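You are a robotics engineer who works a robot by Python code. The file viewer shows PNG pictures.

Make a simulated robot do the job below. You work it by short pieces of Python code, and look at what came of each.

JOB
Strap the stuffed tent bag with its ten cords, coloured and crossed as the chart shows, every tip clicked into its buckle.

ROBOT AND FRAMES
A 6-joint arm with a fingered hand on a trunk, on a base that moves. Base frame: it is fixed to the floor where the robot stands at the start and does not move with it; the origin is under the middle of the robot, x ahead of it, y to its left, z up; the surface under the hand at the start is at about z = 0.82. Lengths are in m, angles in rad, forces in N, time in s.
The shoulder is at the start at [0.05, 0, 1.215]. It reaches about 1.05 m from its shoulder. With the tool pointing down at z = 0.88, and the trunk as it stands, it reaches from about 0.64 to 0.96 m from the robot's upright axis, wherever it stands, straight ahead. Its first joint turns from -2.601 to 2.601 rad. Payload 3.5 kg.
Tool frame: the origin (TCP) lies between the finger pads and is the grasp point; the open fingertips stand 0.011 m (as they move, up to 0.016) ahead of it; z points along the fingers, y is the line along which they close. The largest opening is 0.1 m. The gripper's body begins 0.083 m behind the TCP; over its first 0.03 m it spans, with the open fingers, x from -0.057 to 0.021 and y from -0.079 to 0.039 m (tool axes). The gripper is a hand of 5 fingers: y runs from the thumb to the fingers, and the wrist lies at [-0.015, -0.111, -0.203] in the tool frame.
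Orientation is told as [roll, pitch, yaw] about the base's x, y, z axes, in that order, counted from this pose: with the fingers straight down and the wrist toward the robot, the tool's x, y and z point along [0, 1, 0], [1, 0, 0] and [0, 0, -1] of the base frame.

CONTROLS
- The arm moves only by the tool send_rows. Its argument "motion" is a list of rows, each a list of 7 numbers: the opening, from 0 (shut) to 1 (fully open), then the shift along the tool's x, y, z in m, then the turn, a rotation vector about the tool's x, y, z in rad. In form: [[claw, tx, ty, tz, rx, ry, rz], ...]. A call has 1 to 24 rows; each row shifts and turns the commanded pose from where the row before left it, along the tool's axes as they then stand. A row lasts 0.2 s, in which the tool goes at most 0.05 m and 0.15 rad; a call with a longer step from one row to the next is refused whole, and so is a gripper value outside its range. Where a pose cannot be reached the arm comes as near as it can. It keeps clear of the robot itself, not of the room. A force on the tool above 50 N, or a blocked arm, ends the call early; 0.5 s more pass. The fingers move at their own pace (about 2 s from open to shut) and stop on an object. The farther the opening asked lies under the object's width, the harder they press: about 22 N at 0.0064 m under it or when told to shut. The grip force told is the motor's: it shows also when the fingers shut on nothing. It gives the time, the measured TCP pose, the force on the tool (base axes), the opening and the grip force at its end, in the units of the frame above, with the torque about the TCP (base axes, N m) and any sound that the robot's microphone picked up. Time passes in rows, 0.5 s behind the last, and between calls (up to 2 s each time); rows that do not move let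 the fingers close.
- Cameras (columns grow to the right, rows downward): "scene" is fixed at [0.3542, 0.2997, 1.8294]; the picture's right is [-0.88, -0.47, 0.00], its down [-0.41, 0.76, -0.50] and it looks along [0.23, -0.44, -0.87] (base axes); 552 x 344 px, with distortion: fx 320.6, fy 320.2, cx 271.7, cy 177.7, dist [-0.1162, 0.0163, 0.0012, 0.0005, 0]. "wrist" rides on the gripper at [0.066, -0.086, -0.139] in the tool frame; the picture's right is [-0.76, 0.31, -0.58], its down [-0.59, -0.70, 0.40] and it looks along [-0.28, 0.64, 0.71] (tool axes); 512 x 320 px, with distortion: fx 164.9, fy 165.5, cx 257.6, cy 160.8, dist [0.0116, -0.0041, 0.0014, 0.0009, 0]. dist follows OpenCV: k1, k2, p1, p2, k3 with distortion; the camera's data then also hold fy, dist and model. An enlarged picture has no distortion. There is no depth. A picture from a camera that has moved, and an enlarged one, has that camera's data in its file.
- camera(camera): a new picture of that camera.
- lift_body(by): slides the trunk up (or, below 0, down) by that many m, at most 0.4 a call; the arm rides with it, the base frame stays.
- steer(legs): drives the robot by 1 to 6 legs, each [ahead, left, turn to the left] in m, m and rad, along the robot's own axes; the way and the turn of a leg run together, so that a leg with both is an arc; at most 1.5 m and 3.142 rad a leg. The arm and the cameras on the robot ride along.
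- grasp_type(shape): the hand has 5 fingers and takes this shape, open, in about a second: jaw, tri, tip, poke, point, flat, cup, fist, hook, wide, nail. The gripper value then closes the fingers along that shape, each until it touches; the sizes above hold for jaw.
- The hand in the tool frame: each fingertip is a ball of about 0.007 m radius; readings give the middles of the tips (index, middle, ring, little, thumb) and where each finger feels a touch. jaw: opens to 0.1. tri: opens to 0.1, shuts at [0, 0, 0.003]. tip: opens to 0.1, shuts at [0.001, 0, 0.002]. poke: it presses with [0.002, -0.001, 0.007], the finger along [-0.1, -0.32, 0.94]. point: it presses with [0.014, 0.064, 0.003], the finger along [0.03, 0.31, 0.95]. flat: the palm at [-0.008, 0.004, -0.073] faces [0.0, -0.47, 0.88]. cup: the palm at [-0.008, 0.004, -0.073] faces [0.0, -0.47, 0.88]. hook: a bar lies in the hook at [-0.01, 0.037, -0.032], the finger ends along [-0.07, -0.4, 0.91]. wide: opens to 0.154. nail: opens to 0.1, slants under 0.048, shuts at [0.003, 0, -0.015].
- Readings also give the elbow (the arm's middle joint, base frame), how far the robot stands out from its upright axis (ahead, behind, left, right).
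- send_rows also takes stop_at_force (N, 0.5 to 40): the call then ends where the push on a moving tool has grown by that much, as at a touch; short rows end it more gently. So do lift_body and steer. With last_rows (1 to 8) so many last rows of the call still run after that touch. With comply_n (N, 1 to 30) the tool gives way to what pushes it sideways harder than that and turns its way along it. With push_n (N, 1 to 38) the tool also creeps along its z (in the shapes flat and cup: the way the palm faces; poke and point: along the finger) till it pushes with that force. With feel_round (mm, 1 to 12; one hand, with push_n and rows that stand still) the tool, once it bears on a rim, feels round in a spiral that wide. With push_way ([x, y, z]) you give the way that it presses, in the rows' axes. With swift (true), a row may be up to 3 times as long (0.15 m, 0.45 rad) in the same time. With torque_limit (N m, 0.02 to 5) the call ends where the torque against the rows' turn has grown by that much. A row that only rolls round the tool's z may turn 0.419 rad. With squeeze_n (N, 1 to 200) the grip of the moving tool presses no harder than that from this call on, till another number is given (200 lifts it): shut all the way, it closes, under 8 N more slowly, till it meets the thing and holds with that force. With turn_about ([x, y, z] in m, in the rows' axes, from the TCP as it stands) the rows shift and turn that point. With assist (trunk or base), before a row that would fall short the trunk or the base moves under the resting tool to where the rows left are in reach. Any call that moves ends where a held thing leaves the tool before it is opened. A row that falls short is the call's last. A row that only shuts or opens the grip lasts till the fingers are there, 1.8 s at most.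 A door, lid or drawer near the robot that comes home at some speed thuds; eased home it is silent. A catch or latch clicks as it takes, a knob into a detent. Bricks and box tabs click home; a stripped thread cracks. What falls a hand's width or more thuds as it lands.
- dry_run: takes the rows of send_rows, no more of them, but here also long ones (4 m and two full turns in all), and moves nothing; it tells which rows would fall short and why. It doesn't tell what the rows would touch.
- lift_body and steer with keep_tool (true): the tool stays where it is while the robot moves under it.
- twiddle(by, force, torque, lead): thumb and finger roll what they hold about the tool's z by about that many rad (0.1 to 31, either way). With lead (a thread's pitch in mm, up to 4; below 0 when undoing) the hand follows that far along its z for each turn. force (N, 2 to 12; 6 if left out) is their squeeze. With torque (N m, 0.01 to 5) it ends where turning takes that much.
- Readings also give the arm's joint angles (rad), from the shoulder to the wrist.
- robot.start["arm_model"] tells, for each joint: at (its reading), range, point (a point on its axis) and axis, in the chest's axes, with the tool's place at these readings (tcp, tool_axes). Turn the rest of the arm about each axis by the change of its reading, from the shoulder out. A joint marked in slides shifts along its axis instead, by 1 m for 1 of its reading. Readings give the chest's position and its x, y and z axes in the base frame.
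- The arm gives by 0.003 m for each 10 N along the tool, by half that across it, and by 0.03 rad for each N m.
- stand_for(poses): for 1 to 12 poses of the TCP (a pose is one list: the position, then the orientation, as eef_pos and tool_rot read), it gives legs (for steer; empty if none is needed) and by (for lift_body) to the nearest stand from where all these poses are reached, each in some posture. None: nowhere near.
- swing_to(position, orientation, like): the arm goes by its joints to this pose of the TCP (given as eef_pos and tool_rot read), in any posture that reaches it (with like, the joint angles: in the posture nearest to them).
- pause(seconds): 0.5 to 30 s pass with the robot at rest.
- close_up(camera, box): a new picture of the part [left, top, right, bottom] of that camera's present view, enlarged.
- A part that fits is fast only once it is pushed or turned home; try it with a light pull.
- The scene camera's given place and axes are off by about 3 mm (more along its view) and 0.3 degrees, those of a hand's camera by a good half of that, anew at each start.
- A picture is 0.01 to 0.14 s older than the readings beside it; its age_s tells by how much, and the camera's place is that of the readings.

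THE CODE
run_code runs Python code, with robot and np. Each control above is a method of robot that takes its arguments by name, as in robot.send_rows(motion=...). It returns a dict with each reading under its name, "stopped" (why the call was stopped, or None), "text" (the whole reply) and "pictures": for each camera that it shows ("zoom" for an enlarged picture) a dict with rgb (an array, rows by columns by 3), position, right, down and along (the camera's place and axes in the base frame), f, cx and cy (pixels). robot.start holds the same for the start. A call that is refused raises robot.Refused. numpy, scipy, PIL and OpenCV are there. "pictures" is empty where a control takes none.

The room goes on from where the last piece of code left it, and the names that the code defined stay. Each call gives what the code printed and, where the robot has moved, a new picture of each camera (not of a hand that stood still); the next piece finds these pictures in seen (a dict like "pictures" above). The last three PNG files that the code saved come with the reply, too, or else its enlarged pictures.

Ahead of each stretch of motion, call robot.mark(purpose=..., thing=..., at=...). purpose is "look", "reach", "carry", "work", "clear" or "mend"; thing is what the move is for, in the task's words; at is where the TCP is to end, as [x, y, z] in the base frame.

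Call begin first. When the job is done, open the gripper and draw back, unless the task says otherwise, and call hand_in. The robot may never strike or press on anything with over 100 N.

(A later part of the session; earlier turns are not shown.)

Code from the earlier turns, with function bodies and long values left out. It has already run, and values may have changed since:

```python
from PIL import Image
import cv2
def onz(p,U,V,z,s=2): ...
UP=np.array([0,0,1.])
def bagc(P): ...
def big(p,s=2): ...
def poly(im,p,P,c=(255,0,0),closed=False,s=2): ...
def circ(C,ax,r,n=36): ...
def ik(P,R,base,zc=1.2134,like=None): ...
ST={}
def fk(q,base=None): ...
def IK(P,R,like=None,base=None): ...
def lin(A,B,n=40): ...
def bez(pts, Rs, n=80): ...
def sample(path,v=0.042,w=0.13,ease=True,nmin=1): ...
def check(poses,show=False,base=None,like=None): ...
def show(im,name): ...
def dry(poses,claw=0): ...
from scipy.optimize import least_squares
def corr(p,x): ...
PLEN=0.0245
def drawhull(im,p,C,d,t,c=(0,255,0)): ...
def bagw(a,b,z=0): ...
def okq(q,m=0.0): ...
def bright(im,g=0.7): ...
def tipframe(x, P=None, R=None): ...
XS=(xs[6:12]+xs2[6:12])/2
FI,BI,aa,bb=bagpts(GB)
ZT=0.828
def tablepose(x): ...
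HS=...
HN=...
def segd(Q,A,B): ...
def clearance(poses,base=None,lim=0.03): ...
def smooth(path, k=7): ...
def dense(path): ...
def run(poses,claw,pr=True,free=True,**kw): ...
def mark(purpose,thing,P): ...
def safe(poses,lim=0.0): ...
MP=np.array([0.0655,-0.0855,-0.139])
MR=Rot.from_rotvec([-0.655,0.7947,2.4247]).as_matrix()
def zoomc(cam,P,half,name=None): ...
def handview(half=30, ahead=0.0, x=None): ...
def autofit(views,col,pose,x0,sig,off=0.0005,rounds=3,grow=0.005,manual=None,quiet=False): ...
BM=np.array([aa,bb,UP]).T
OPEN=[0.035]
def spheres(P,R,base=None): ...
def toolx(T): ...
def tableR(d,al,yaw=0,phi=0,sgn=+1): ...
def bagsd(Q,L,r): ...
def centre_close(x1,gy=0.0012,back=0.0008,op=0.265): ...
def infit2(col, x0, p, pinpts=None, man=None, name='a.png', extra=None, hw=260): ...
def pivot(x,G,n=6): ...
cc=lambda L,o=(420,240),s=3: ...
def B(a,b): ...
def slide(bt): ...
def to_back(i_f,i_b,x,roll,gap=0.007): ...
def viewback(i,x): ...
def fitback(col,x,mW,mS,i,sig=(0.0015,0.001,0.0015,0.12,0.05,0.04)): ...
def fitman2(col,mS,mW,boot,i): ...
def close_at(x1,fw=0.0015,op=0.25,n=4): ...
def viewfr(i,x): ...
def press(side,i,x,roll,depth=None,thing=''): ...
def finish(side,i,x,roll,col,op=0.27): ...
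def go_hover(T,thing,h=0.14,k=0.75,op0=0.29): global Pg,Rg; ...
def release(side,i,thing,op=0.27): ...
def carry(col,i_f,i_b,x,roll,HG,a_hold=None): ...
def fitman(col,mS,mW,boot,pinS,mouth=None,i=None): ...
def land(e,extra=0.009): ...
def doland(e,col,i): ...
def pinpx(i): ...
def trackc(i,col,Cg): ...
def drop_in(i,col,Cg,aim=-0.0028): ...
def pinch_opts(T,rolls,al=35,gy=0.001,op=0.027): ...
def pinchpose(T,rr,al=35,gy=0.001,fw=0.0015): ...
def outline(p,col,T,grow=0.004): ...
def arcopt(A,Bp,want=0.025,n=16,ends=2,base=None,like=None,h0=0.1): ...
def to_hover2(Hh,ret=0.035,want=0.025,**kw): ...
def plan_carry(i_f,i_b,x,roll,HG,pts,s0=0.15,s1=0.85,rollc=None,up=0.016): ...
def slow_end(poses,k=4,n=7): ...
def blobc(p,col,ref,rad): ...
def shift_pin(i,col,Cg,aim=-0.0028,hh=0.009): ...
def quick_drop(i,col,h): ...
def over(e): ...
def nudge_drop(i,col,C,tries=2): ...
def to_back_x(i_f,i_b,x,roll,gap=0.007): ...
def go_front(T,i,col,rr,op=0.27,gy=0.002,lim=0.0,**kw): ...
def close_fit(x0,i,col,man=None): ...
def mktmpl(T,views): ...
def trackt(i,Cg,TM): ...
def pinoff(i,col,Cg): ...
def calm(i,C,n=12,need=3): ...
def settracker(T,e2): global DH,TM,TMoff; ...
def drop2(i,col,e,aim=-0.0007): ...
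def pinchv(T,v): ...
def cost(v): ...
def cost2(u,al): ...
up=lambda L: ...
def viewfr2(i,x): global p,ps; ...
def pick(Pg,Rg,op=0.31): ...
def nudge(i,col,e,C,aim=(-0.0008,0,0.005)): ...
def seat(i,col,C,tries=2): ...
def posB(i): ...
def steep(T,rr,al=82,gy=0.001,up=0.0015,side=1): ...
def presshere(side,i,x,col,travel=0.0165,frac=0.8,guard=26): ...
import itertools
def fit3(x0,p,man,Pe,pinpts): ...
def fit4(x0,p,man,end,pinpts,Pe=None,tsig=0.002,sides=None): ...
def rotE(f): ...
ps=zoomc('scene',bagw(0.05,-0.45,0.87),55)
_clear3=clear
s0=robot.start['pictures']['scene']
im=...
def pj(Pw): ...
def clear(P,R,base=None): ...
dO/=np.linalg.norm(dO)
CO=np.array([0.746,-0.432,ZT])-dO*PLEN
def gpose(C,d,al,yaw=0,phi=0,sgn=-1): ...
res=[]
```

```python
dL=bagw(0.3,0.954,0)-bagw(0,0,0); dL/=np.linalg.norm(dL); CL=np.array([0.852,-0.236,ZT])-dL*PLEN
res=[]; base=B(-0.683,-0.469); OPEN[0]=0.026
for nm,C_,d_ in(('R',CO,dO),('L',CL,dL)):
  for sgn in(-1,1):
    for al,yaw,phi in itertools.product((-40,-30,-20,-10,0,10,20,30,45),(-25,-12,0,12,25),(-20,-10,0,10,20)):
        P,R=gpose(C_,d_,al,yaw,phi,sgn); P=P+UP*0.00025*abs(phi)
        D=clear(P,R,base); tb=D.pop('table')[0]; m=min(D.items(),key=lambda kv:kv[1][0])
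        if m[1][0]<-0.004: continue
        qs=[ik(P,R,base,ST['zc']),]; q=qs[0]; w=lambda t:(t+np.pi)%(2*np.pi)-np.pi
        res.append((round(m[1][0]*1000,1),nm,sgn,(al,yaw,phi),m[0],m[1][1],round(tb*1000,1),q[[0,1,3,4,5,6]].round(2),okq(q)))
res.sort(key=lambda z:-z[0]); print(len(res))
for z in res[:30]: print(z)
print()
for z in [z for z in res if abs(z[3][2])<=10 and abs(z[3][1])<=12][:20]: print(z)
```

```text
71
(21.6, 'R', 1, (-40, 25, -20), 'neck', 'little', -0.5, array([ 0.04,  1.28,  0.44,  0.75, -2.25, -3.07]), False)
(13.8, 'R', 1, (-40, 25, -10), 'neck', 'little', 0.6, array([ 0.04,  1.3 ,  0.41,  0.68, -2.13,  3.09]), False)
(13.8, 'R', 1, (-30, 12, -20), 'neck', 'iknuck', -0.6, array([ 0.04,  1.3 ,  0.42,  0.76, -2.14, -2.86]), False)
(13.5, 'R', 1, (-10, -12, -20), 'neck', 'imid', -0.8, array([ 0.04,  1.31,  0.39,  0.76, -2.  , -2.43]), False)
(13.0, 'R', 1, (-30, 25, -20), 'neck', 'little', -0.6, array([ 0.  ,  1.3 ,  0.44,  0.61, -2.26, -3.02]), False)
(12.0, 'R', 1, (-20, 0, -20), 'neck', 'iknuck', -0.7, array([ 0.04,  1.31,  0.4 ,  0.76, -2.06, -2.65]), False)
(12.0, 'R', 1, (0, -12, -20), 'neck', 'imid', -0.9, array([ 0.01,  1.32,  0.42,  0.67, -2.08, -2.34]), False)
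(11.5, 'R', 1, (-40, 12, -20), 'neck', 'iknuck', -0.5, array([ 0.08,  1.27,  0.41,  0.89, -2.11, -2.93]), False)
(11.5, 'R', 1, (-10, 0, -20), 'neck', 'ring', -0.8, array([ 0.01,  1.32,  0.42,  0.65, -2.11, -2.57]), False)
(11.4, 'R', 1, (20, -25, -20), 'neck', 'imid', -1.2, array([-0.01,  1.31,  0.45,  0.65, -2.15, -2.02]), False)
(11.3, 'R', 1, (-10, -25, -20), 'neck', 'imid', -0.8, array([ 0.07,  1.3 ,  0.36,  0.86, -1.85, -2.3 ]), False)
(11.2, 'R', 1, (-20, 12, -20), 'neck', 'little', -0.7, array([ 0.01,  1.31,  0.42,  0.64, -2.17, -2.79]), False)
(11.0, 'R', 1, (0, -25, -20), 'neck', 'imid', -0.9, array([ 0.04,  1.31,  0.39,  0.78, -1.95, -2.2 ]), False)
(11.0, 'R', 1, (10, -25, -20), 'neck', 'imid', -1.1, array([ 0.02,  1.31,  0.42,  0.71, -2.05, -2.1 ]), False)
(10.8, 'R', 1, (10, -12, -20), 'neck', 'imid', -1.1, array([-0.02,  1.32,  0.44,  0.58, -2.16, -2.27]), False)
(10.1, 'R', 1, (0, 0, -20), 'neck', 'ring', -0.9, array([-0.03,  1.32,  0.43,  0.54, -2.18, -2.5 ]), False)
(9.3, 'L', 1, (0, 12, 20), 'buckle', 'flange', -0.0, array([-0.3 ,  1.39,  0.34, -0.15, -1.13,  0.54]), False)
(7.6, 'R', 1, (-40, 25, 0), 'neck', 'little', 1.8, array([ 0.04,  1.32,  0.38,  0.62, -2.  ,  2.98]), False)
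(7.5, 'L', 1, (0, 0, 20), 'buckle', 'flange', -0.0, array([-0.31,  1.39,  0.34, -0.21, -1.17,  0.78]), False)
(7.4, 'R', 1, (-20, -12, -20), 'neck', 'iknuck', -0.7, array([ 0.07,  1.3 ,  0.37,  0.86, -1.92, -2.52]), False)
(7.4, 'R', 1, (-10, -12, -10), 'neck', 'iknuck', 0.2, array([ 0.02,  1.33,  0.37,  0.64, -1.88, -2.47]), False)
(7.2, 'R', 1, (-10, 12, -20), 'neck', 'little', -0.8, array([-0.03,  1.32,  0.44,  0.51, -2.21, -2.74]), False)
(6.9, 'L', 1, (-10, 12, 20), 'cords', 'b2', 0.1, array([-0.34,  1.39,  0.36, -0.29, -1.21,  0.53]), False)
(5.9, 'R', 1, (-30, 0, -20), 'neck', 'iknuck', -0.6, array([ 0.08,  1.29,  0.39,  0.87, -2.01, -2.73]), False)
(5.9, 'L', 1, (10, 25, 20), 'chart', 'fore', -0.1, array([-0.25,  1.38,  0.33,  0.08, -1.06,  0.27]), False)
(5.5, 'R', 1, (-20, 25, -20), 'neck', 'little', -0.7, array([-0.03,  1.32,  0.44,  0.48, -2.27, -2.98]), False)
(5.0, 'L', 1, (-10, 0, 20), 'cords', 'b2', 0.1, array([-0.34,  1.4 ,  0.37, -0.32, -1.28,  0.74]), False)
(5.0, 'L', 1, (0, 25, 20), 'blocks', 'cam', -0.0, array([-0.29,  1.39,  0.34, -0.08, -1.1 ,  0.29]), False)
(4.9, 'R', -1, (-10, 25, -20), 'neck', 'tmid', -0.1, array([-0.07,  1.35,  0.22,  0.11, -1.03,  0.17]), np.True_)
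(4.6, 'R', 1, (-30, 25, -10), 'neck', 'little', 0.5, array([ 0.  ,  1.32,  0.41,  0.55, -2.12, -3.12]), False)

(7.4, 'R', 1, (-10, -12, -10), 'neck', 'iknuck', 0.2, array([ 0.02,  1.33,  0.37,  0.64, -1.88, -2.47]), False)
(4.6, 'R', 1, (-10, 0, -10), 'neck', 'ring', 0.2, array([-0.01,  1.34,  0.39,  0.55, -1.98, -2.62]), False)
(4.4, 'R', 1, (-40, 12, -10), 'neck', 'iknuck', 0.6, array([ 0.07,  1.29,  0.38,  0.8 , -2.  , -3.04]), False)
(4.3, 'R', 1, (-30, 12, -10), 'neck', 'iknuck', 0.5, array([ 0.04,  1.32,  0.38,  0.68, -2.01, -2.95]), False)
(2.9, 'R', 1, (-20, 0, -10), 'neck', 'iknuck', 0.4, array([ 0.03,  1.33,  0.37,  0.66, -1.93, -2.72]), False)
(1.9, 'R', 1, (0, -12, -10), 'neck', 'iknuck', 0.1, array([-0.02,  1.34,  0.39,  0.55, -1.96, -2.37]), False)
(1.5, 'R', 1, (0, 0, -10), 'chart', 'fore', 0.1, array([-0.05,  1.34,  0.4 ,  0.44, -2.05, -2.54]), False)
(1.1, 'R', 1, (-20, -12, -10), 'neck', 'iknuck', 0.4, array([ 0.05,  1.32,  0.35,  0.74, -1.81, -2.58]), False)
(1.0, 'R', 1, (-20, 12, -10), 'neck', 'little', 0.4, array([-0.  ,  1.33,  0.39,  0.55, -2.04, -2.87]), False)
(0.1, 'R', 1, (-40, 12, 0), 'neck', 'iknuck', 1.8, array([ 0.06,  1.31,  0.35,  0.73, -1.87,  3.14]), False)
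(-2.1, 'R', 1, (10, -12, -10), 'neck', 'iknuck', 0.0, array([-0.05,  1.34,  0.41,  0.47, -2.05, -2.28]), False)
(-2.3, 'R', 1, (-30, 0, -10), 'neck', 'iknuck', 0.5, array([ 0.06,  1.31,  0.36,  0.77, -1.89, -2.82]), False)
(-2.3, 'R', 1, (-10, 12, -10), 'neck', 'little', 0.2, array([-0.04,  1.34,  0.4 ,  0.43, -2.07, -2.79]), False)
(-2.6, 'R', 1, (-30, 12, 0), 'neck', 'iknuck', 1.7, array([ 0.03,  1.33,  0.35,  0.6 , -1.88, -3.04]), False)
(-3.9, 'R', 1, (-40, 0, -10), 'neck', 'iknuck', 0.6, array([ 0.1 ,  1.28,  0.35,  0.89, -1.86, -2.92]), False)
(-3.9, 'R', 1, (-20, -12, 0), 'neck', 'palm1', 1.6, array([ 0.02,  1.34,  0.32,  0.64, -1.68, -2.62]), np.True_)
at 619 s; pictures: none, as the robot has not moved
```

```python
Pt=bagw(-0.0731,-0.1429,0.9917)
s=least_squares(lambda u: fk(np.array([u[0],u[1],0,0.169,0.093,-1.585,-2.004]))[0]-Pt,[-0.2,1.5]); Pk,Rk=fk(np.array([s.x[0],s.x[1],0,0.169,0.093,-1.585,-2.004])); print(s.fun*1000)
Cc=Pt+Rk@MP; Rcam=Rk@MR; print(bagc(Cc))
Kw=np.array([[164.9,0,257.6],[0,165.5,160.8],[0,0,1]]); Dw=np.array([0.0116,-0.0041,0.0014,0.0009,0])
def rayw(u,v,Cc=Cc,Rcam=Rcam):
    x=cv2.undistortPoints(np.array([[[u,v]]],float),Kw,Dw)[0,0]; d=Rcam@np.r_[x,1]; return d/np.linalg.norm(d)
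def prof(u,v):
    d=rayw(u,v); ss=np.linspace(0.05,0.5,2000); Q=bagc(Cc+ss[:,None]*d); r=np.hypot(Q[:,0],Q[:,2]-0.918); k=r.argmin(); return Q[k].round(3),round(r[k],3)
for uv in[(189,180),(233,184),(160,178),(135,186),(112,205),(97,228),(90,250),(90,275),(95,300),(105,320),(84,241),(84,270),(68,222),(45,235),(30,268),(40,291),(38,255)]: print(uv,prof(*uv))
```

```text
[ 1.7665  0.7877 -0.6627]
[-0.1148 -0.2013  1.1522]
(189, 180) (array([-0.073, -0.208,  0.906]), np.float64(0.074))
(233, 184) (array([-0.066, -0.146,  0.905]), np.float64(0.068))
(160, 178) (array([-0.076, -0.243,  0.906]), np.float64(0.077))
(135, 186) (array([-0.066, -0.271,  0.905]), np.float64(0.067))
(112, 205) (array([-0.044, -0.293,  0.905]), np.float64(0.046))
(97, 228) (array([-0.019, -0.305,  0.91 ]), np.float64(0.021))
(90, 250) (array([ 0.002, -0.307,  0.919]), np.float64(0.002))
(90, 275) (array([ 0.022, -0.301,  0.932]), np.float64(0.026))
(95, 300) (array([ 0.039, -0.29 ,  0.947]), np.float64(0.049))
(105, 320) (array([ 0.05 , -0.276,  0.962]), np.float64(0.067))
(84, 241) (array([-0.007, -0.315,  0.915]), np.float64(0.008))
(84, 270) (array([ 0.018, -0.308,  0.929]), np.float64(0.021))
(68, 222) (array([-0.028, -0.332,  0.908]), np.float64(0.03))
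(45, 235) (array([-0.017, -0.348,  0.911]), np.float64(0.018))
(30, 268) (array([ 0.01 , -0.352,  0.924]), np.float64(0.012))
(40, 291) (array([ 0.028, -0.337,  0.936]), np.float64(0.033))
(38, 255) (array([ 0.001, -0.35 ,  0.918]), np.float64(0.001))
at 619 s; pictures: none, as the robot has not moved
```

```python
def clear(P,R,base=None):
    D=_clear3(P,R,base); S,rad=spheres(P,R,base); Q=bagc(S)
    def put(k,v): v=v-rad; D[k]=(float(v.min()),HN[int(v.argmin())])
    def box(lo,hi): return np.linalg.norm(np.maximum(np.maximum(np.array(lo)-Q,Q-np.array(hi)),0),axis=1)
    put('rack',box((-0.03,-0.68,0.8),(0.075,-0.40,0.89)))
    put('end',segd(Q,(0,-0.1,0.918),(0,-0.227,0.918))-0.08)
    rr=np.hypot(Q[:,0],Q[:,2]-0.917); U=np.c_[rr,Q[:,1],0*rr]
    put('neck',np.minimum.reduce([segd(U,(0.013,-0.30,0),(0.013,-0.315,0)),segd(U,(0.013,-0.315,0),(0.033,-0.336,0)),segd(U,(0.033,-0.336,0),(0.012,-0.352,0))])-0.001)
    return D
OPEN[0]=0.026; res=[]; base=B(-0.683,-0.469)
for al,yaw,phi in itertools.product((-30,-22,-15,-8,0,8,15),(0,12,20,28,36,44),(-35,-30,-25,-20,-15,-10)):
    P,R=gpose(CO+dO*0.002,dO,al,yaw,phi,-1); P=P+UP*0.0002*abs(phi)
    D=clear(P,R,base); tb=D.pop('table')[0]; m=min(D.items(),key=lambda kv:kv[1][0]); q=ik(P,R,base,ST['zc'])
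    res.append((round(m[1][0]*1000,1),(al,yaw,phi),m[0],m[1][1],round(tb*1000,1),q[[0,1,3,4,5,6]].round(2),okq(q)))
for phi in(-10,-15,-20,-25,-30,-35):
    print(phi,[(yaw,)+(lambda z:(z[0],z[1][0],z[3]))(max([z for z in res if z[1][1:]==(yaw,phi)],key=lambda z:z[0])) for yaw in(0,12,20,28,36,44)])
res=[]; base=B(-0.683,-0.2)
for al,yaw,phi in itertools.product((-20,-10,-5,0,5,10,20),(-10,0,10,20),(10,15,20,25,30)):
    P,R=gpose(CL,dL,al,yaw,phi,1); P=P+UP*0.0002*abs(phi)
    D=clear(P,R,base); tb=D.pop('table')[0]; m=min(D.items(),key=lambda kv:kv[1][0]); q=ik(P,R,base,ST['zc'])
    res.append((round(m[1][0]*1000,1),(al,yaw,phi),m[0],m[1][1],round(tb*1000,1),q[[0,1,3,4,5,6]].round(2),okq(q)))
for phi in(10,15,20,25,30):
    print('L',phi,[(yaw,)+(lambda z:(z[0],z[1][0],z[2],z[3]))(max([z for z in res if z[1][1:]==(yaw,phi)],key=lambda z:z[0])) for yaw in(-10,0,10,20)])
```

```text
-10 [(0, -17.9, -30, 'flange'), (12, -11.1, -22, 'tbase'), (20, -6.0, -15, 'tbase'), (28, -6.7, -15, 'tbase'), (36, -6.2, -30, 'tbase'), (44, 1.6, -30, 'tbase')]
-15 [(0, -12.4, -22, 'palm3'), (12, -5.9, -22, 'tbase'), (20, -1.9, -15, 'tmid'), (28, 0.5, -15, 'tbase'), (36, 0.1, -15, 'tbase'), (44, 6.5, -30, 'tbase')]
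-20 [(0, -5.5, -22, 'tmid'), (12, -0.5, -22, 'tbase'), (20, 0.1, -15, 'tmid'), (28, 4.0, -15, 'tmid'), (36, 8.0, -15, 'tmid'), (44, 12.4, -30, 'tmid')]
-25 [(0, -1.8, -22, 'tmid'), (12, 3.8, -22, 'tmid'), (20, 7.6, -22, 'tmid'), (28, 11.0, -22, 'tbase'), (36, 14.7, -22, 'tbase'), (44, 16.6, -22, 'tmid')]
-30 [(0, 2.4, -22, 'tmid'), (12, 7.3, -22, 'tmid'), (20, 11.0, -30, 'palm3'), (28, 14.8, -30, 'tmid'), (36, 17.5, -30, 'tmid'), (44, 20.9, -30, 'tmid')]
-35 [(0, 4.6, -15, 'tmid'), (12, 11.1, -22, 'tmid'), (20, 13.8, -22, 'tmid'), (28, 19.5, -30, 'tmid'), (36, 22.5, -30, 'tmid'), (44, 25.9, -30, 'tmid')]
L 10 [(-10, -9.0, -10, 'buckle', 'flange'), (0, -7.3, -20, 'cords', 'b2'), (10, -11.2, -5, 'blocks', 'fore'), (20, -13.4, 10, 'buckle', 'flange')]
L 15 [(-10, 2.8, -10, 'buckle', 'flange'), (0, 0.8, -5, 'buckle', 'flange'), (10, 2.3, -5, 'buckle', 'flange'), (20, -2.2, 10, 'buckle', 'flange')]
L 20 [(-10, 5.3, -5, 'cords', 'b2'), (0, 5.8, -10, 'chart', 'fore'), (10, 6.4, 0, 'cords', 'b2'), (20, 9.2, 10, 'buckle', 'flange')]
L 25 [(-10, -2.9, 10, 'leg', 'palm1'), (0, 3.7, 5, 'leg', 'palm1'), (10, 2.0, 10, 'chart', 'fore'), (20, -4.0, -10, 'chart', 'fore')]
L 30 [(-10, -8.2, 20, 'leg', 'palm1'), (0, -5.7, 10, 'chart', 'fore'), (10, -9.7, 20, 'leg', 'palm3'), (20, -17.3, -20, 'chart', 'fore')]
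at 619 s; pictures: none, as the robot has not moved
```

```python
base=B(-0.683,-0.469); out=[]
def sweeppose(C,d,al,yaw,phi,op,gap=0.0145,fw=0.0):
    R=tableR(d,np.radians(al),np.radians(yaw),np.radians(phi),-1); y=R[:,1].copy(); y[2]=0; y/=np.linalg.norm(y)
    tt=np.r_[(C+d*fw-y*gap/np.cos(np.radians(yaw)))[:2],0.8305]; return tt-R@np.array([0,-op/2-0.0072,0.003]),R
for op in(0.06,0.08,0.1):
  OPEN[0]=op; res=[]
  for al,yaw in itertools.product((-50,-45,-40,-35,-30,-20,-10),(0,10,20,25,30,35,45)):
    P,R=sweeppose(CO,dO,al,yaw,0,op)
    D=clear(P,R,base); tb=D.pop('table'); m=min(D.items(),key=lambda kv:kv[1][0]); q=ik(P,R,base,ST['zc'])
    res.append((round(m[1][0]*1000,1),(al,yaw),m[0],m[1][1],round(tb[0]*1000,1),tb[1],q[[0,1,3,4,5,6]].round(2),okq(q)))
  print(op)
  for yaw in(0,10,20,25,30,35,45): print('  ',max([z for z in res if z[1][1]==yaw and z[4]>0],key=lambda z:z[0]))
```

```text
0.06
   (-20.5, (-40, 0), 'neck', 'tbase', 2.2, 'itip', array([-0.02,  1.18,  0.14,  0.49, -0.31,  0.37]), np.True_)
   (-13.0, (-30, 10), 'neck', 'tbase', 2.2, 'itip', array([-0.02,  1.23,  0.16,  0.38, -0.47,  0.26]), np.True_)
   (-10.4, (-20, 20), 'neck', 'flange', 2.2, 'itip', array([-0.04,  1.27,  0.17,  0.28, -0.58,  0.13]), np.True_)
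   (-6.4, (-20, 25), 'end', 'cam', 2.2, 'itip', array([-0.03,  1.27,  0.18,  0.39, -0.61, -0.03]), np.True_)
   (-2.5, (-35, 30), 'rack', 'palm3', 2.2, 'itip', array([ 0.06,  1.23,  0.2 ,  0.86, -0.73, -0.39]), np.True_)
   (-0.7, (-35, 35), 'rack', 'palm3', 2.2, 'itip', array([ 0.07,  1.24,  0.21,  0.89, -0.8 , -0.47]), np.True_)
   (5.3, (-35, 45), 'rack', 'palm3', 2.2, 'itip', array([ 0.08,  1.25,  0.23,  0.92, -0.95, -0.6 ]), np.True_)
0.08
   (-16.0, (-40, 0), 'neck', 'tbase', 2.2, 'itip', array([-0.01,  1.19,  0.15,  0.5 , -0.32,  0.35]), np.True_)
   (-7.1, (-30, 10), 'neck', 'tbase', 2.2, 'itip', array([-0.02,  1.24,  0.17,  0.39, -0.47,  0.25]), np.True_)
   (-3.0, (-35, 20), 'rack', 'palm3', 2.2, 'itip', array([ 0.03,  1.23,  0.19,  0.77, -0.59, -0.19]), np.True_)
   (-0.2, (-30, 25), 'neck', 'tbase', 2.2, 'itip', array([ 0.02,  1.25,  0.19,  0.68, -0.64, -0.21]), np.True_)
   (2.8, (-30, 30), 'neck', 'tbase', 2.2, 'itip', array([ 0.03,  1.25,  0.2 ,  0.74, -0.7 , -0.32]), np.True_)
   (5.8, (-30, 35), 'neck', 'tbase', 2.2, 'itip', array([ 0.04,  1.26,  0.21,  0.78, -0.77, -0.42]), np.True_)
   (11.6, (-30, 45), 'neck', 'tbase', 2.2, 'itip', array([ 0.06,  1.27,  0.23,  0.83, -0.9 , -0.58]), np.True_)
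0.1
   (-9.0, (-35, 0), 'neck', 'flange', 2.2, 'itip', array([-0.02,  1.22,  0.16,  0.26, -0.37,  0.53]), np.True_)
   (0.5, (-30, 10), 'neck', 'flange', 2.2, 'itip', array([-0.01,  1.24,  0.18,  0.39, -0.48,  0.24]), np.True_)
   (6.9, (-30, 20), 'neck', 'tbase', 2.2, 'itip', array([ 0.01,  1.25,  0.19,  0.61, -0.58, -0.08]), np.True_)
   (9.7, (-30, 25), 'neck', 'tbase', 2.2, 'itip', array([ 0.02,  1.25,  0.2 ,  0.68, -0.64, -0.21]), np.True_)
   (12.5, (-30, 30), 'neck', 'tbase', 2.2, 'itip', array([ 0.03,  1.26,  0.21,  0.73, -0.7 , -0.32]), np.True_)
   (15.2, (-30, 35), 'neck', 'tbase', 2.2, 'itip', array([ 0.04,  1.26,  0.22,  0.77, -0.77, -0.41]), np.True_)
   (17.1, (-30, 45), 'feet', 'itip', 2.2, 'itip', array([ 0.05,  1.27,  0.24,  0.83, -0.9 , -0.57]), np.True_)
at 619 s; pictures: none, as the robot has not moved
```

```python
OPEN[0]=0.1
Pg,Rg=sweeppose(CO,dO,-30,27,0,0.1); Hh=(Pg+UP*0.10+aa*0.012-bb*0.015,Rg); print(bagc(Pg),IK(*Hh,like=np.array([0,1.3,0,0.2,0.7,-0.7,-0.2])).round(2))
clearance([Hh],lim=0.04)
for h in(0.08,0.06,0.04,0.02,0): clearance([(Pg+(Hh[0]-Pg)*h/0.1,Rg)],lim=0.02)
OPEN[0]=0.06
P0,Rc=ST['cmd']; A=(P0-Rc[:,2]*0.04,Rc)
path=lin((P0,Rc),A,8)+arcopt(A,Hh,0.03,like=np.array([0,1.3,0,0.2,0.7,-0.7,-0.2]),h0=0.15)[1:]
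poses=sample(smooth(dense(path),5),v=0.035,w=0.14)
ops=[0.27,0.27]+list(np.clip(np.linspace(0.3,1.25,len(poses)-2),0,1))
for (P,R),o in zip(poses,ops):
    OPEN[0]=o/10; D=clear(P,R); m=min(D.items(),key=lambda kv:kv[1][0]); print(bagc(P).round(3),IK(P,R)[[0,1,3,4,5,6]].round(2),round(o,2),m[0],round(m[1][0]*1000),m[1][1])
print(check(poses),dry(poses[:24])[:200])
```

```text
[ 0.1165 -0.2947  0.8331] [ 0.05  1.4   0.    0.19  0.62 -0.79 -0.14]
clear {'neck': (30, 'tIP', 0), 'chart': (29, 'iknuck', 0), 'end': (25, 'ttip', 0)}
clear {}
clear {'neck': (17, 'tmid', 0), 'end': (19, 'tIP', 0)}
clear {'neck': (12, 'tmid', 0), 'end': (19, 'tIP', 0)}
clear {'neck': (14, 'tmid', 0), 'end': (19, 'tmid', 0)}
clear {'table': (2, 'itip', 0), 'neck': (11, 'tbase', 0), 'rack': (13, 'palm3', 0), 'end': (17, 'cam', 0)}
[-0.073 -0.169  1.001] [-0.14  1.5   0.1   0.91 -1.32 -1.69] 0.27 blocks 4 itip
[-0.069 -0.178  1.03 ] [-0.12  1.54  0.1   0.91 -1.35 -1.59] 0.27 cords 21 itip
[-0.057 -0.185  1.041] [-0.1   1.55  0.11  0.92 -1.34 -1.47] 0.3 cords 25 itip
[-0.043 -0.192  1.05 ] [-0.08  1.57  0.12  0.93 -1.32 -1.35] 0.37 cords 32 itip
[-0.027 -0.203  1.056] [-0.06  1.57  0.12  0.92 -1.29 -1.23] 0.45 cords 41 itip
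[-0.009 -0.216  1.056] [-0.04  1.58  0.12  0.88 -1.23 -1.12] 0.52 end 42 ttip
[ 0.01  -0.232  1.05 ] [-0.03  1.57  0.13  0.83 -1.16 -1.03] 0.59 end 38 ttip
[ 0.029 -0.25   1.038] [-0.01  1.56  0.13  0.76 -1.08 -0.93] 0.67 end 34 ttip
[ 0.049 -0.269  1.023] [-0.    1.54  0.13  0.7  -0.99 -0.84] 0.74 end 32 ttip
[ 0.067 -0.285  1.006] [ 0.    1.52  0.13  0.64 -0.92 -0.72] 0.81 end 31 ttip
[ 0.083 -0.295  0.99 ] [ 0.01  1.49  0.14  0.61 -0.86 -0.6 ] 0.88 end 29 ttip
[ 0.096 -0.301  0.974] [ 0.02  1.47  0.16  0.6  -0.83 -0.48] 0.96 end 26 ttip
[ 0.107 -0.305  0.96 ] [ 0.03  1.44  0.17  0.6  -0.81 -0.37] 1.0 chart 21 imid
[ 0.118 -0.307  0.946] [ 0.04  1.42  0.18  0.61 -0.8  -0.25] 1.0 end 23 ttip
[ 0.125 -0.309  0.937] [ 0.05  1.41  0.19  0.61 -0.8  -0.18] 1.0 end 24 ttip
[ 0.129 -0.31   0.933] [ 0.05  1.4   0.19  0.62 -0.79 -0.14] 1.0 end 25 ttip
n 16 bad [] min [ 1.403  0.103  0.599 -1.35  -1.69 ] max [ 1.577  0.192  0.928 -0.794 -0.143] maxstep 0.12
True every row is in reach
at 619 s; pictures: scene, wrist
```

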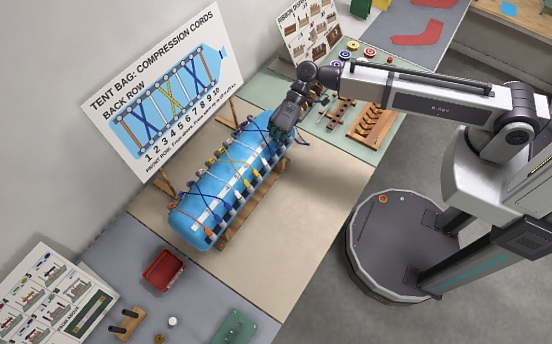

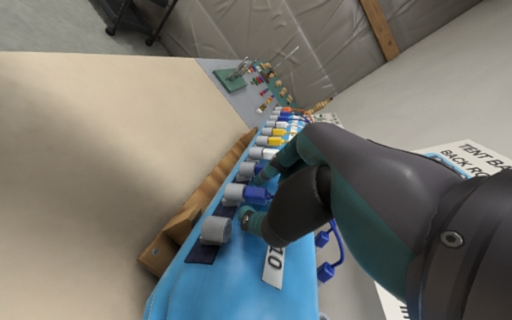

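```python
OPEN[0]=0.1
mark('reach','orange cord tip behind the bag',Pg)
r=run(poses,ops); print(r['fingertips'])
p=zoomc('wrist',CO,70); im=bright(big(p),0.8); drawhull(im,p,CO,dO,UP); show(im,'a.png')
```

```text
t 622.3 P [ 0.13   -0.3092  0.9318] F [ 0.2 -0.3  0.6] ff 0.0 q [ 0.194  0.623 -0.792 -0.148] err [ 1.5  0.4 -1.3] 0.005 touch [] []
[[0.0006, 0.0547, -0.0011], [-0.0085, -0.0111, -0.0315], [-0.0242, -0.0161, -0.0413], [-0.033, -0.0159, -0.0486], [-0.0001, -0.0578, 0.0024]]
at 622 s; pictures: scene, wrist, a.png
```

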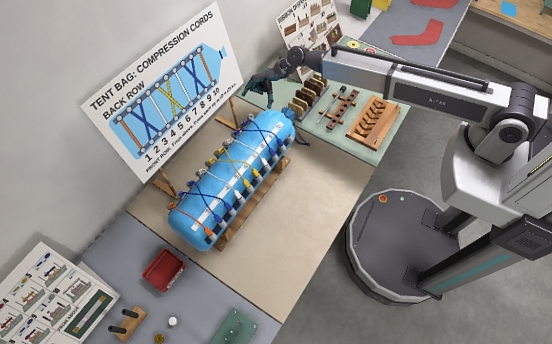

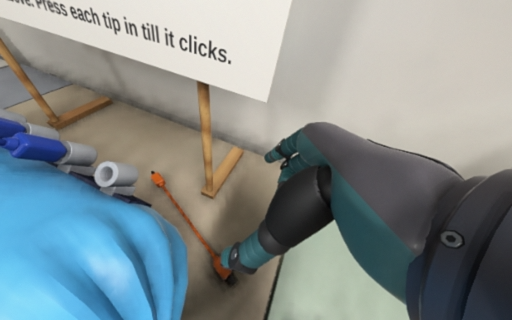

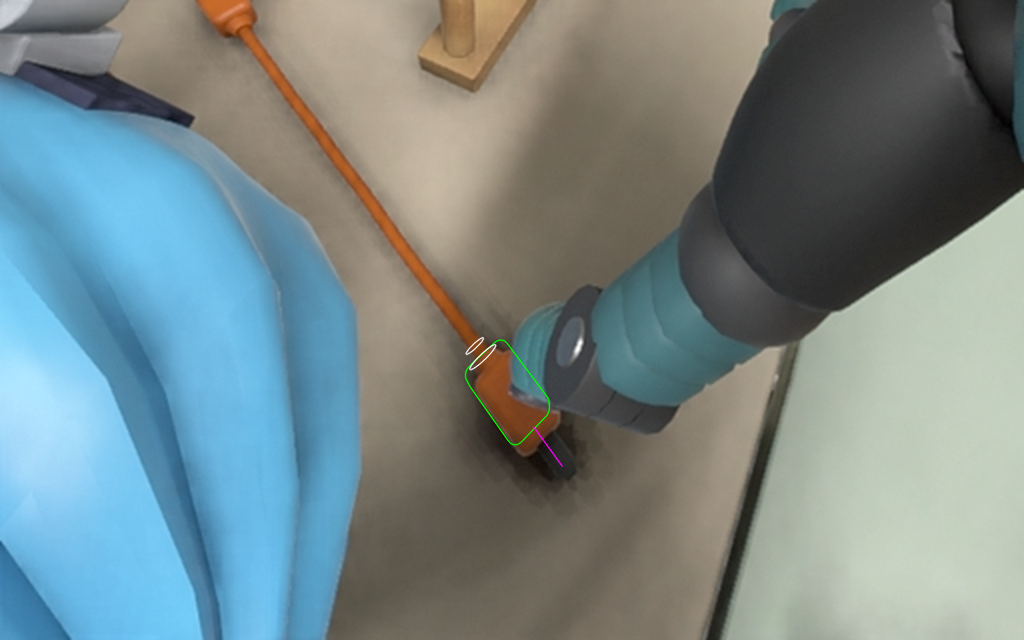

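```python
man=[(474,385),(478,372),(490,410),(505,432),(519,452),(528,457),(545,440),(558,425),(560,416),(503,351)]
x=autofit([p],'orange',tablepose,[CO[0],CO[1],np.arctan2(dO[1],dO[0])],[0.01,0.01,0.3],off=1e-5,manual=[man],rounds=1); TO=tablepose(x)
pe=onz(p,571,474,ZT); pc=onz(p,400,245,0.8235); pl=onz(p,243,30,0.828); print(bagc(TO[0]),TO[1]@BM,bagc(pe),bagc(pc),bagc(pl),(pe-TO[0])@BM/np.linalg.norm(pe-TO[0]),np.linalg.norm(pe-TO[0]))
im=bright(big(p),0.8); drawhull(im,p,*TO)
ps=zoomc('scene',bagw(0.04,-0.31,0.92),26); im2=bright(big(ps),0.85)
for b_,r_ in((-0.227,0.08),(-0.25,0.0766),(-0.27,0.0675),(-0.29,0.049),(-0.312,0.014),(-0.336,0.033),(-0.352,0.012)):
    poly(im2,ps,circ(bagw(0,b_,0.9175),bb,r_),(255,0,0)); poly(im,p,circ(bagw(0,b_,0.9175),bb,r_),(255,0,0))
show(im,'a.png'); show(im2,'b.png')
```

```text
fit rms 0.54 pts [(10, 0)] off [-0.  0.]
[ 0.0744 -0.3003  0.828 ] [-0.3885 -0.9214  0.    ] [ 0.0654 -0.3218  0.828 ] [ 0.0977 -0.2437  0.8235] [ 0.1373 -0.149   0.828 ] [-0.3868 -0.9222  0.    ] 0.02324537788558436
at 622 s; pictures: a.png, b.png
```

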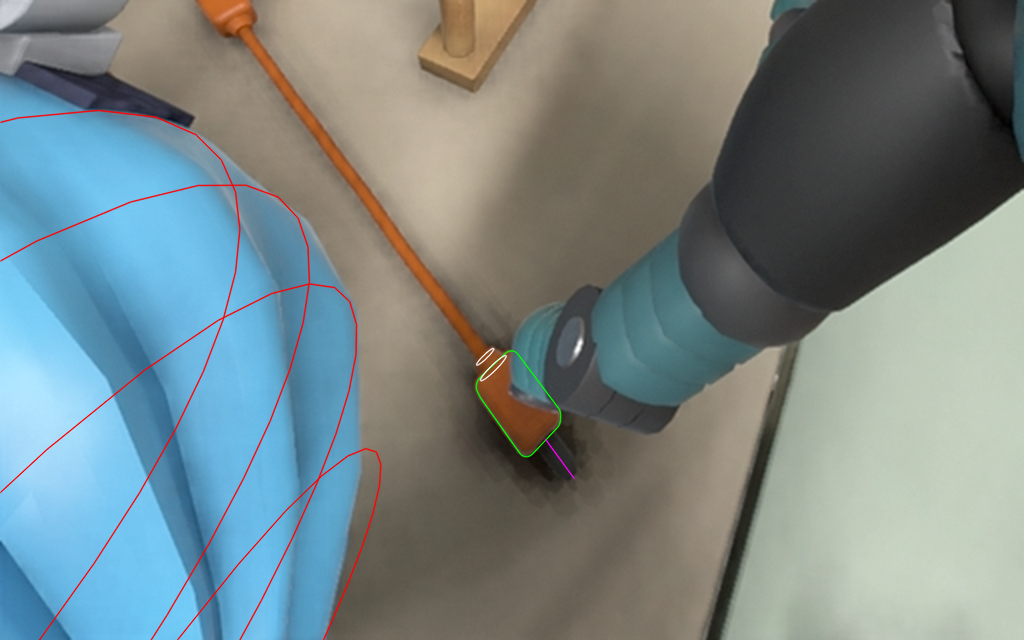

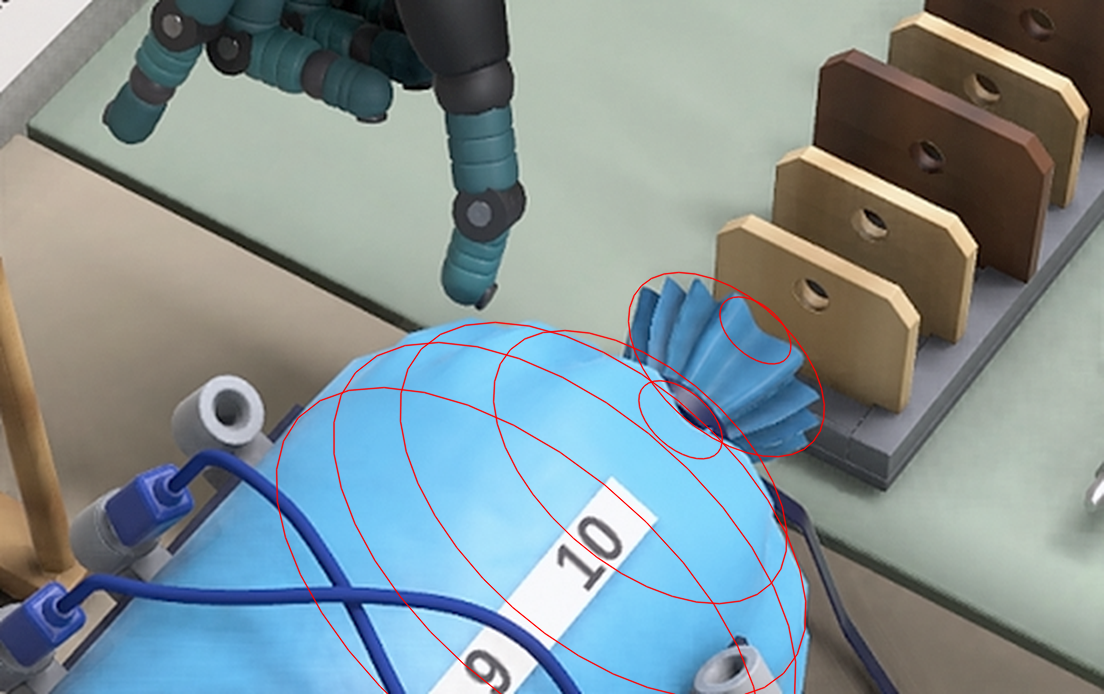

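```python
OPEN[0]=0.1
for al,yaw,phi in((-30,27,-1.5),(-33,24,-1.5),(-27,24,-1.5),(-30,22,-1.5)):
    P,R=sweeppose(TO[0],TO[1],al,yaw,phi,0.1,gap=0.0155); print(al,yaw,bagc(P).round(4),end=' '); clearance([(P,R)],lim=0.02); clearance([(P+aa*0.005-bb*0.012,R)],lim=0.02)
Pg,Rg=sweeppose(TO[0],TO[1],-30,25,-1.5,0.1,gap=0.0155); P0,Rc=ST['cmd']
print('tips z',[(Pg+Rg@np.array(ST['r']['fingertips'][k]))[2] for k in range(5)])
path=bez([P0,Pg+UP*0.055+aa*0.008-bb*0.003,Pg+UP*0.03,Pg+UP*0.012],[(0,Rc),(0.8,Rg)])
poses=sample(path,v=0.02,w=0.1,ease=False)+[(Pg+UP*h,Rg) for h in(0.005,0.0015,0.0005,0.0005)]
if safe(poses,-0.001):
    mark('reach','orange cord tip behind the bag',Pg); r=run(poses,1.0,stop_at_force=5); print(r.get('touch'))
    p=zoomc('wrist',TO[0]+aa*0.015,60); im=bright(big(p),0.7); drawhull(im,p,*TO); show(im,'a.png')
```

```text
-30 27 [ 0.1143 -0.299   0.8316] clear {'table': (-1, 'itip', 0), 'neck': (11, 'tbase', 0), 'rack': (9, 'palm3', 0)}
clear {'table': (-1, 'itip', 0), 'neck': (19, 'tbase', 0), 'rack': (5, 'palm3', 0)}
-33 24 [ 0.1147 -0.3012  0.8315] clear {'table': (-1, 'itip', 0), 'neck': (10, 'tbase', 0), 'rack': (2, 'palm3', 0)}
clear {'table': (-1, 'itip', 0), 'neck': (20, 'tbase', 0), 'rack': (-2, 'palm3', 0)}
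-27 24 [ 0.1147 -0.3009  0.8317] clear {'table': (-1, 'itip', 0), 'neck': (9, 'tbase', 0), 'rack': (12, 'palm3', 0), 'end': (13, 'cam', 0)}
clear {'table': (-1, 'itip', 0), 'neck': (16, 'tbase', 0), 'rack': (7, 'palm3', 0)}
-30 22 [ 0.1149 -0.3024  0.8316] clear {'table': (-1, 'itip', 0), 'neck': (8, 'tbase', 0), 'rack': (6, 'palm3', 0), 'end': (17, 'cam', 0)}
clear {'table': (-1, 'itip', 0), 'neck': (16, 'tbase', 0), 'rack': (1, 'palm3', 0)}
tips z [np.float64(0.8314201840997245), np.float64(0.8549123370803879), np.float64(0.8556800524782479), np.float64(0.8575961439198024), np.float64(0.8309851604858407)]
n 9 bad [] min [ 1.256  0.193  0.626 -0.768 -0.188] max [ 1.375  0.203  0.662 -0.666 -0.153] maxstep 0.03
clear {'table': (0, 'itip', 7), 'neck': (9, 'tmid', 3), 'rack': (8, 'palm3', 7), 'end': (17, 'tIP', 2)}
t 627.0 P [ 0.1145 -0.3011  0.8322] F [-0.2  0.3  0.3] ff 0.0 q [ 0.204  0.663 -0.668 -0.185] err [-0.2 -0.7  0.1] 0.002 touch [] []
None
at 627 s; pictures: scene, wrist, a.png
```

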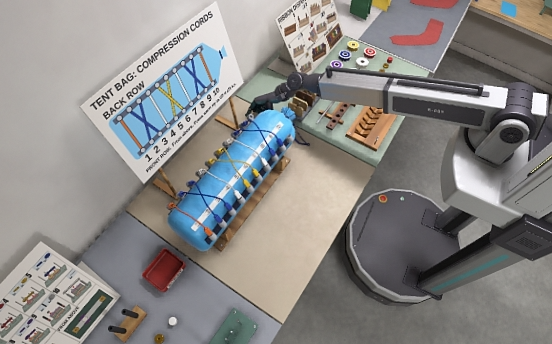

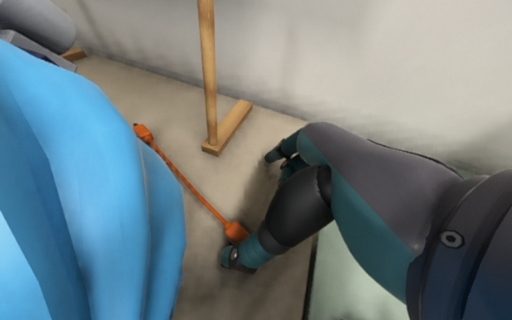

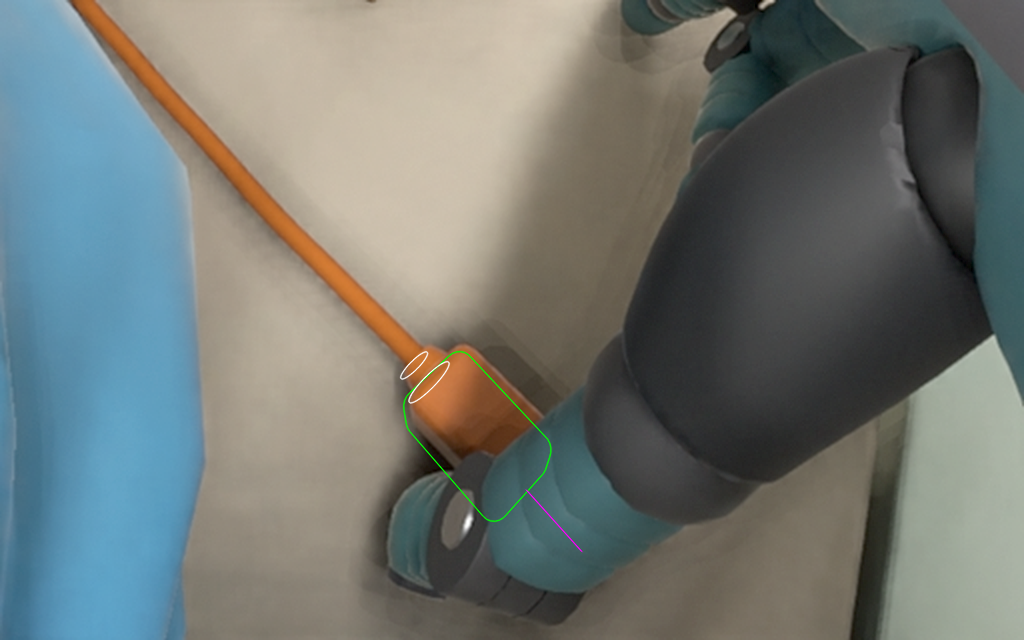

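```python
P0,Rc=ST['cmd']; dv=aa*0.006-bb*0.007; ss=np.linspace(0,1,9)[1:]
poses=[(P0+dv*s,Rc) for s in ss]; mark('work','sweep the orange tip out from under the bag',poses[-1][0])
r=run(poses,list(1-0.62*ss),stop_at_force=6); print(r.get('touch'),r['fingertips'][0],r['fingertips'][4])
p=handview(50); im=bright(big(p),0.7); show(im,'a.png')
```

```text
t 629.1 P [ 0.121  -0.3085  0.8326] F [ 0.  -0.4 -0.2] ff 0.0 q [ 0.209  0.668 -0.677 -0.199] err [ 0.4 -0.9  0.5] 0.001 touch [] []
None [0.0003, 0.0169, 0.0033] [0.0001, -0.0261, 0.0011]
at 630 s; pictures: scene, wrist, a.png
```

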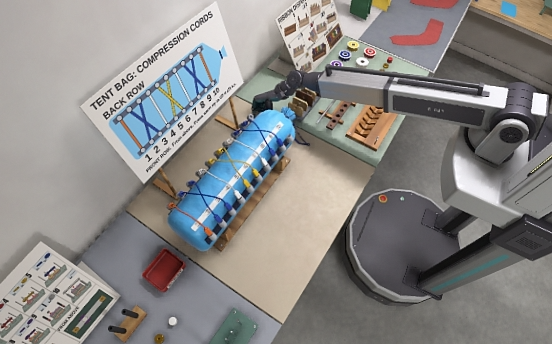

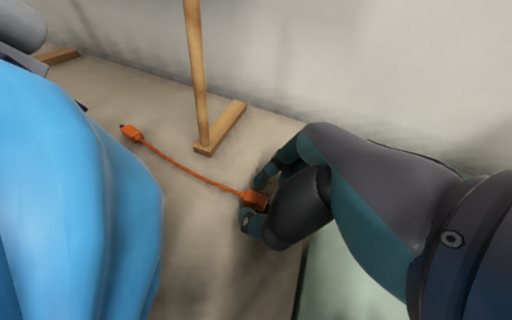

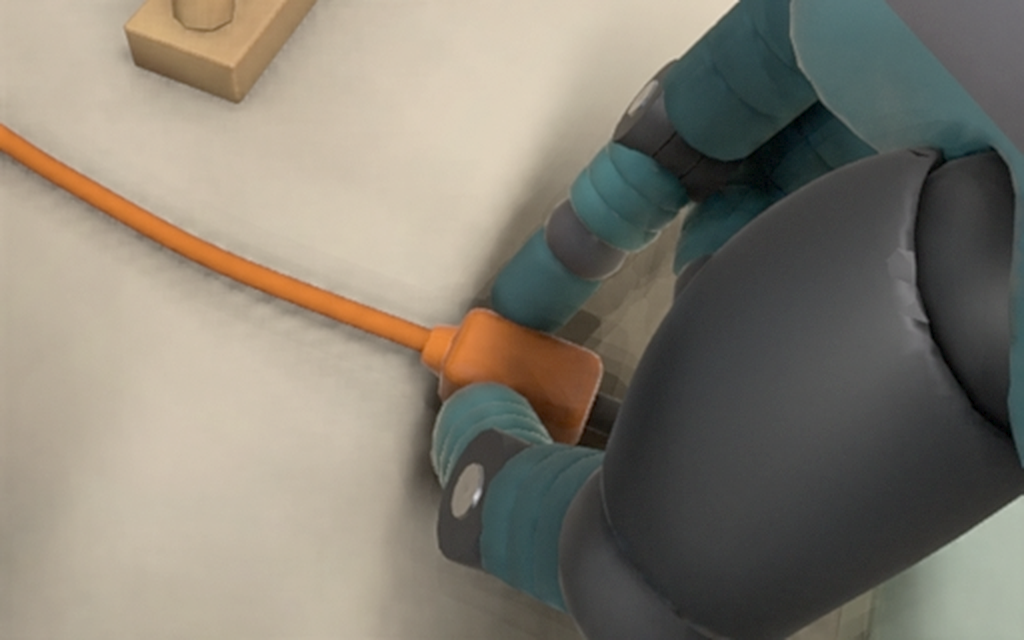

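```python
man=[(441,378),(452,345),(464,320),(478,308),(495,312),(560,338),(592,351),(603,368),(596,400),(584,432),(572,445)]
x=autofit([p],'orange',tablepose,[*(ST['P']-aa*0.01)[:2],np.arctan2(-bb[1],-bb[0])],[0.01,0.01,0.4],off=1e-5,manual=[man],rounds=1); TO=tablepose(x)
print(bagc(TO[0]),TO[1]@BM); xo=toolx(TO); print(xo[:3]*1000,np.degrees(xo[3:]))
print('rel',(ST['P']+ST['R']@np.array([0.0007,0.001,0.0028])-TO[0])@np.array([TO[1],np.cross(UP,TO[1]),UP]).T*1000)
im=bright(big(p),0.7); drawhull(im,p,*TO); show(im,'a.png'); print(robot.pause(seconds=0.5)['fingertips'])
```

```text
fit rms 0.82 pts [(11, 0)] off [-0.  0.]
[ 0.1178 -0.3091  0.828 ] [-0.0103 -0.9999  0.    ]
[-3.0703 -2.8299  3.3053] [-30.0173  -2.7111   1.4932]
rel [-3.1897  3.7425  2.2268]
[[0.0005, 0.0259, 0.0035], [-0.0088, -0.0121, -0.0336], [-0.0242, -0.0173, -0.0408], [-0.0325, -0.0165, -0.0489], [0.0006, -0.0279, 0.0031]]
at 630 s; pictures: scene, wrist, a.png
```

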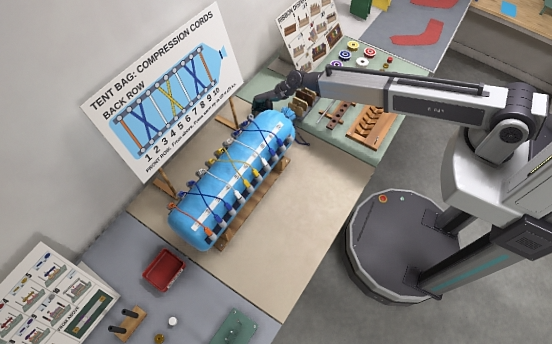

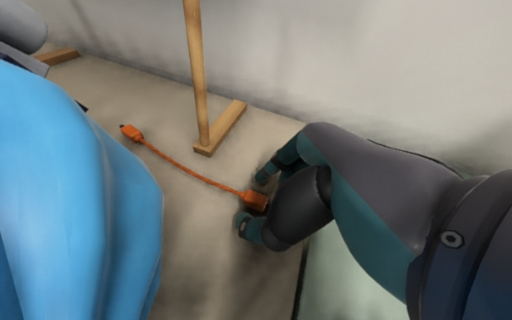

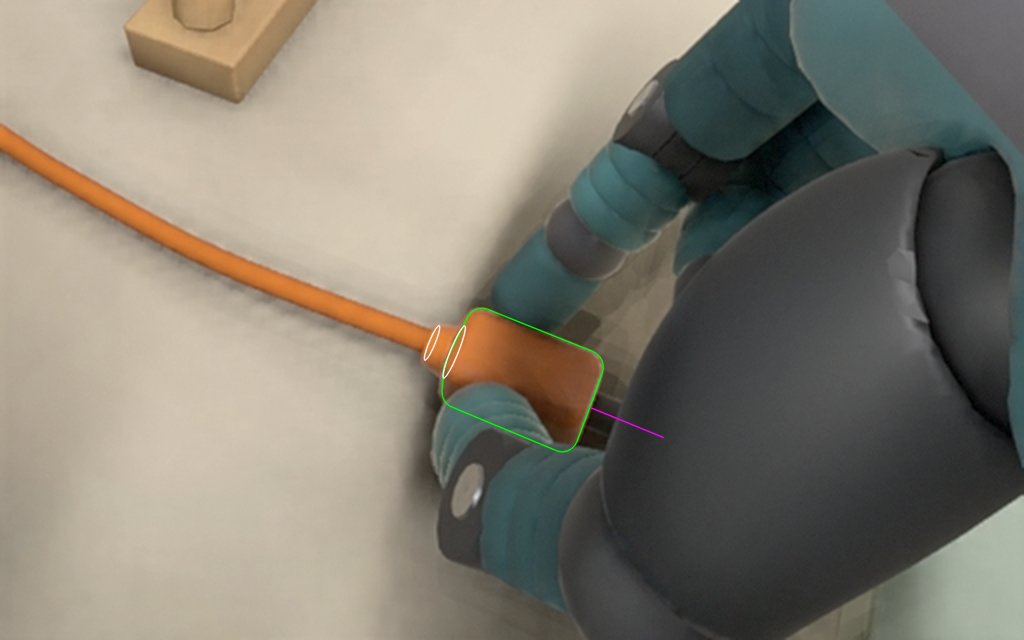

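```python
P0,Rc=ST['cmd']; G=(P0-bb*0.0022-aa*0.0018-UP*0.0008,Rc); OPEN[0]=0.02; clearance([G],lim=0.02)
mark('reach','orange cord tip behind the bag',G[0])
r=run([((P0+G[0])/2,Rc),G,G,G,G,G,G],[0.31,0.24,0.18,0.18,0,0,0],free=False); t=r.get('touch'); print(t and (t[0],t[4]),r['fingertips'][0],r['fingertips'][4])
xo=toolx(TO); xo[1]=(t[0][1]+t[4][1])/2; xo[4]=0; xo[5]=0; print(xo)
p=handview(40); im=bright(big(p),0.7); drawhull(im,p,*tipframe(xo)); show(im,'a.png')
```

```text
clear {'table': (0, 'itip', 0), 'neck': (17, 'tbase', 0), 'rack': (4, 'palm3', 0)}
t 632.1 P [ 0.1184 -0.3108  0.8331] F [-0.28  0.05  0.56] ff 22.2 q [ 0.208  0.672 -0.679 -0.202] err [-0.5 -0.6  1.6] 0.002 touch [True, False, False, False, True] []
([0.0002, 0.0027, 0.0014], [-0.0001, -0.0111, 0.0026]) [0.0026, 0.0075, 0.0015] [-0.0005, -0.0149, 0.002]
[-0.001  -0.0042  0.0053 -0.5227  0.      0.    ]
at 632 s; pictures: scene, wrist, a.png
```

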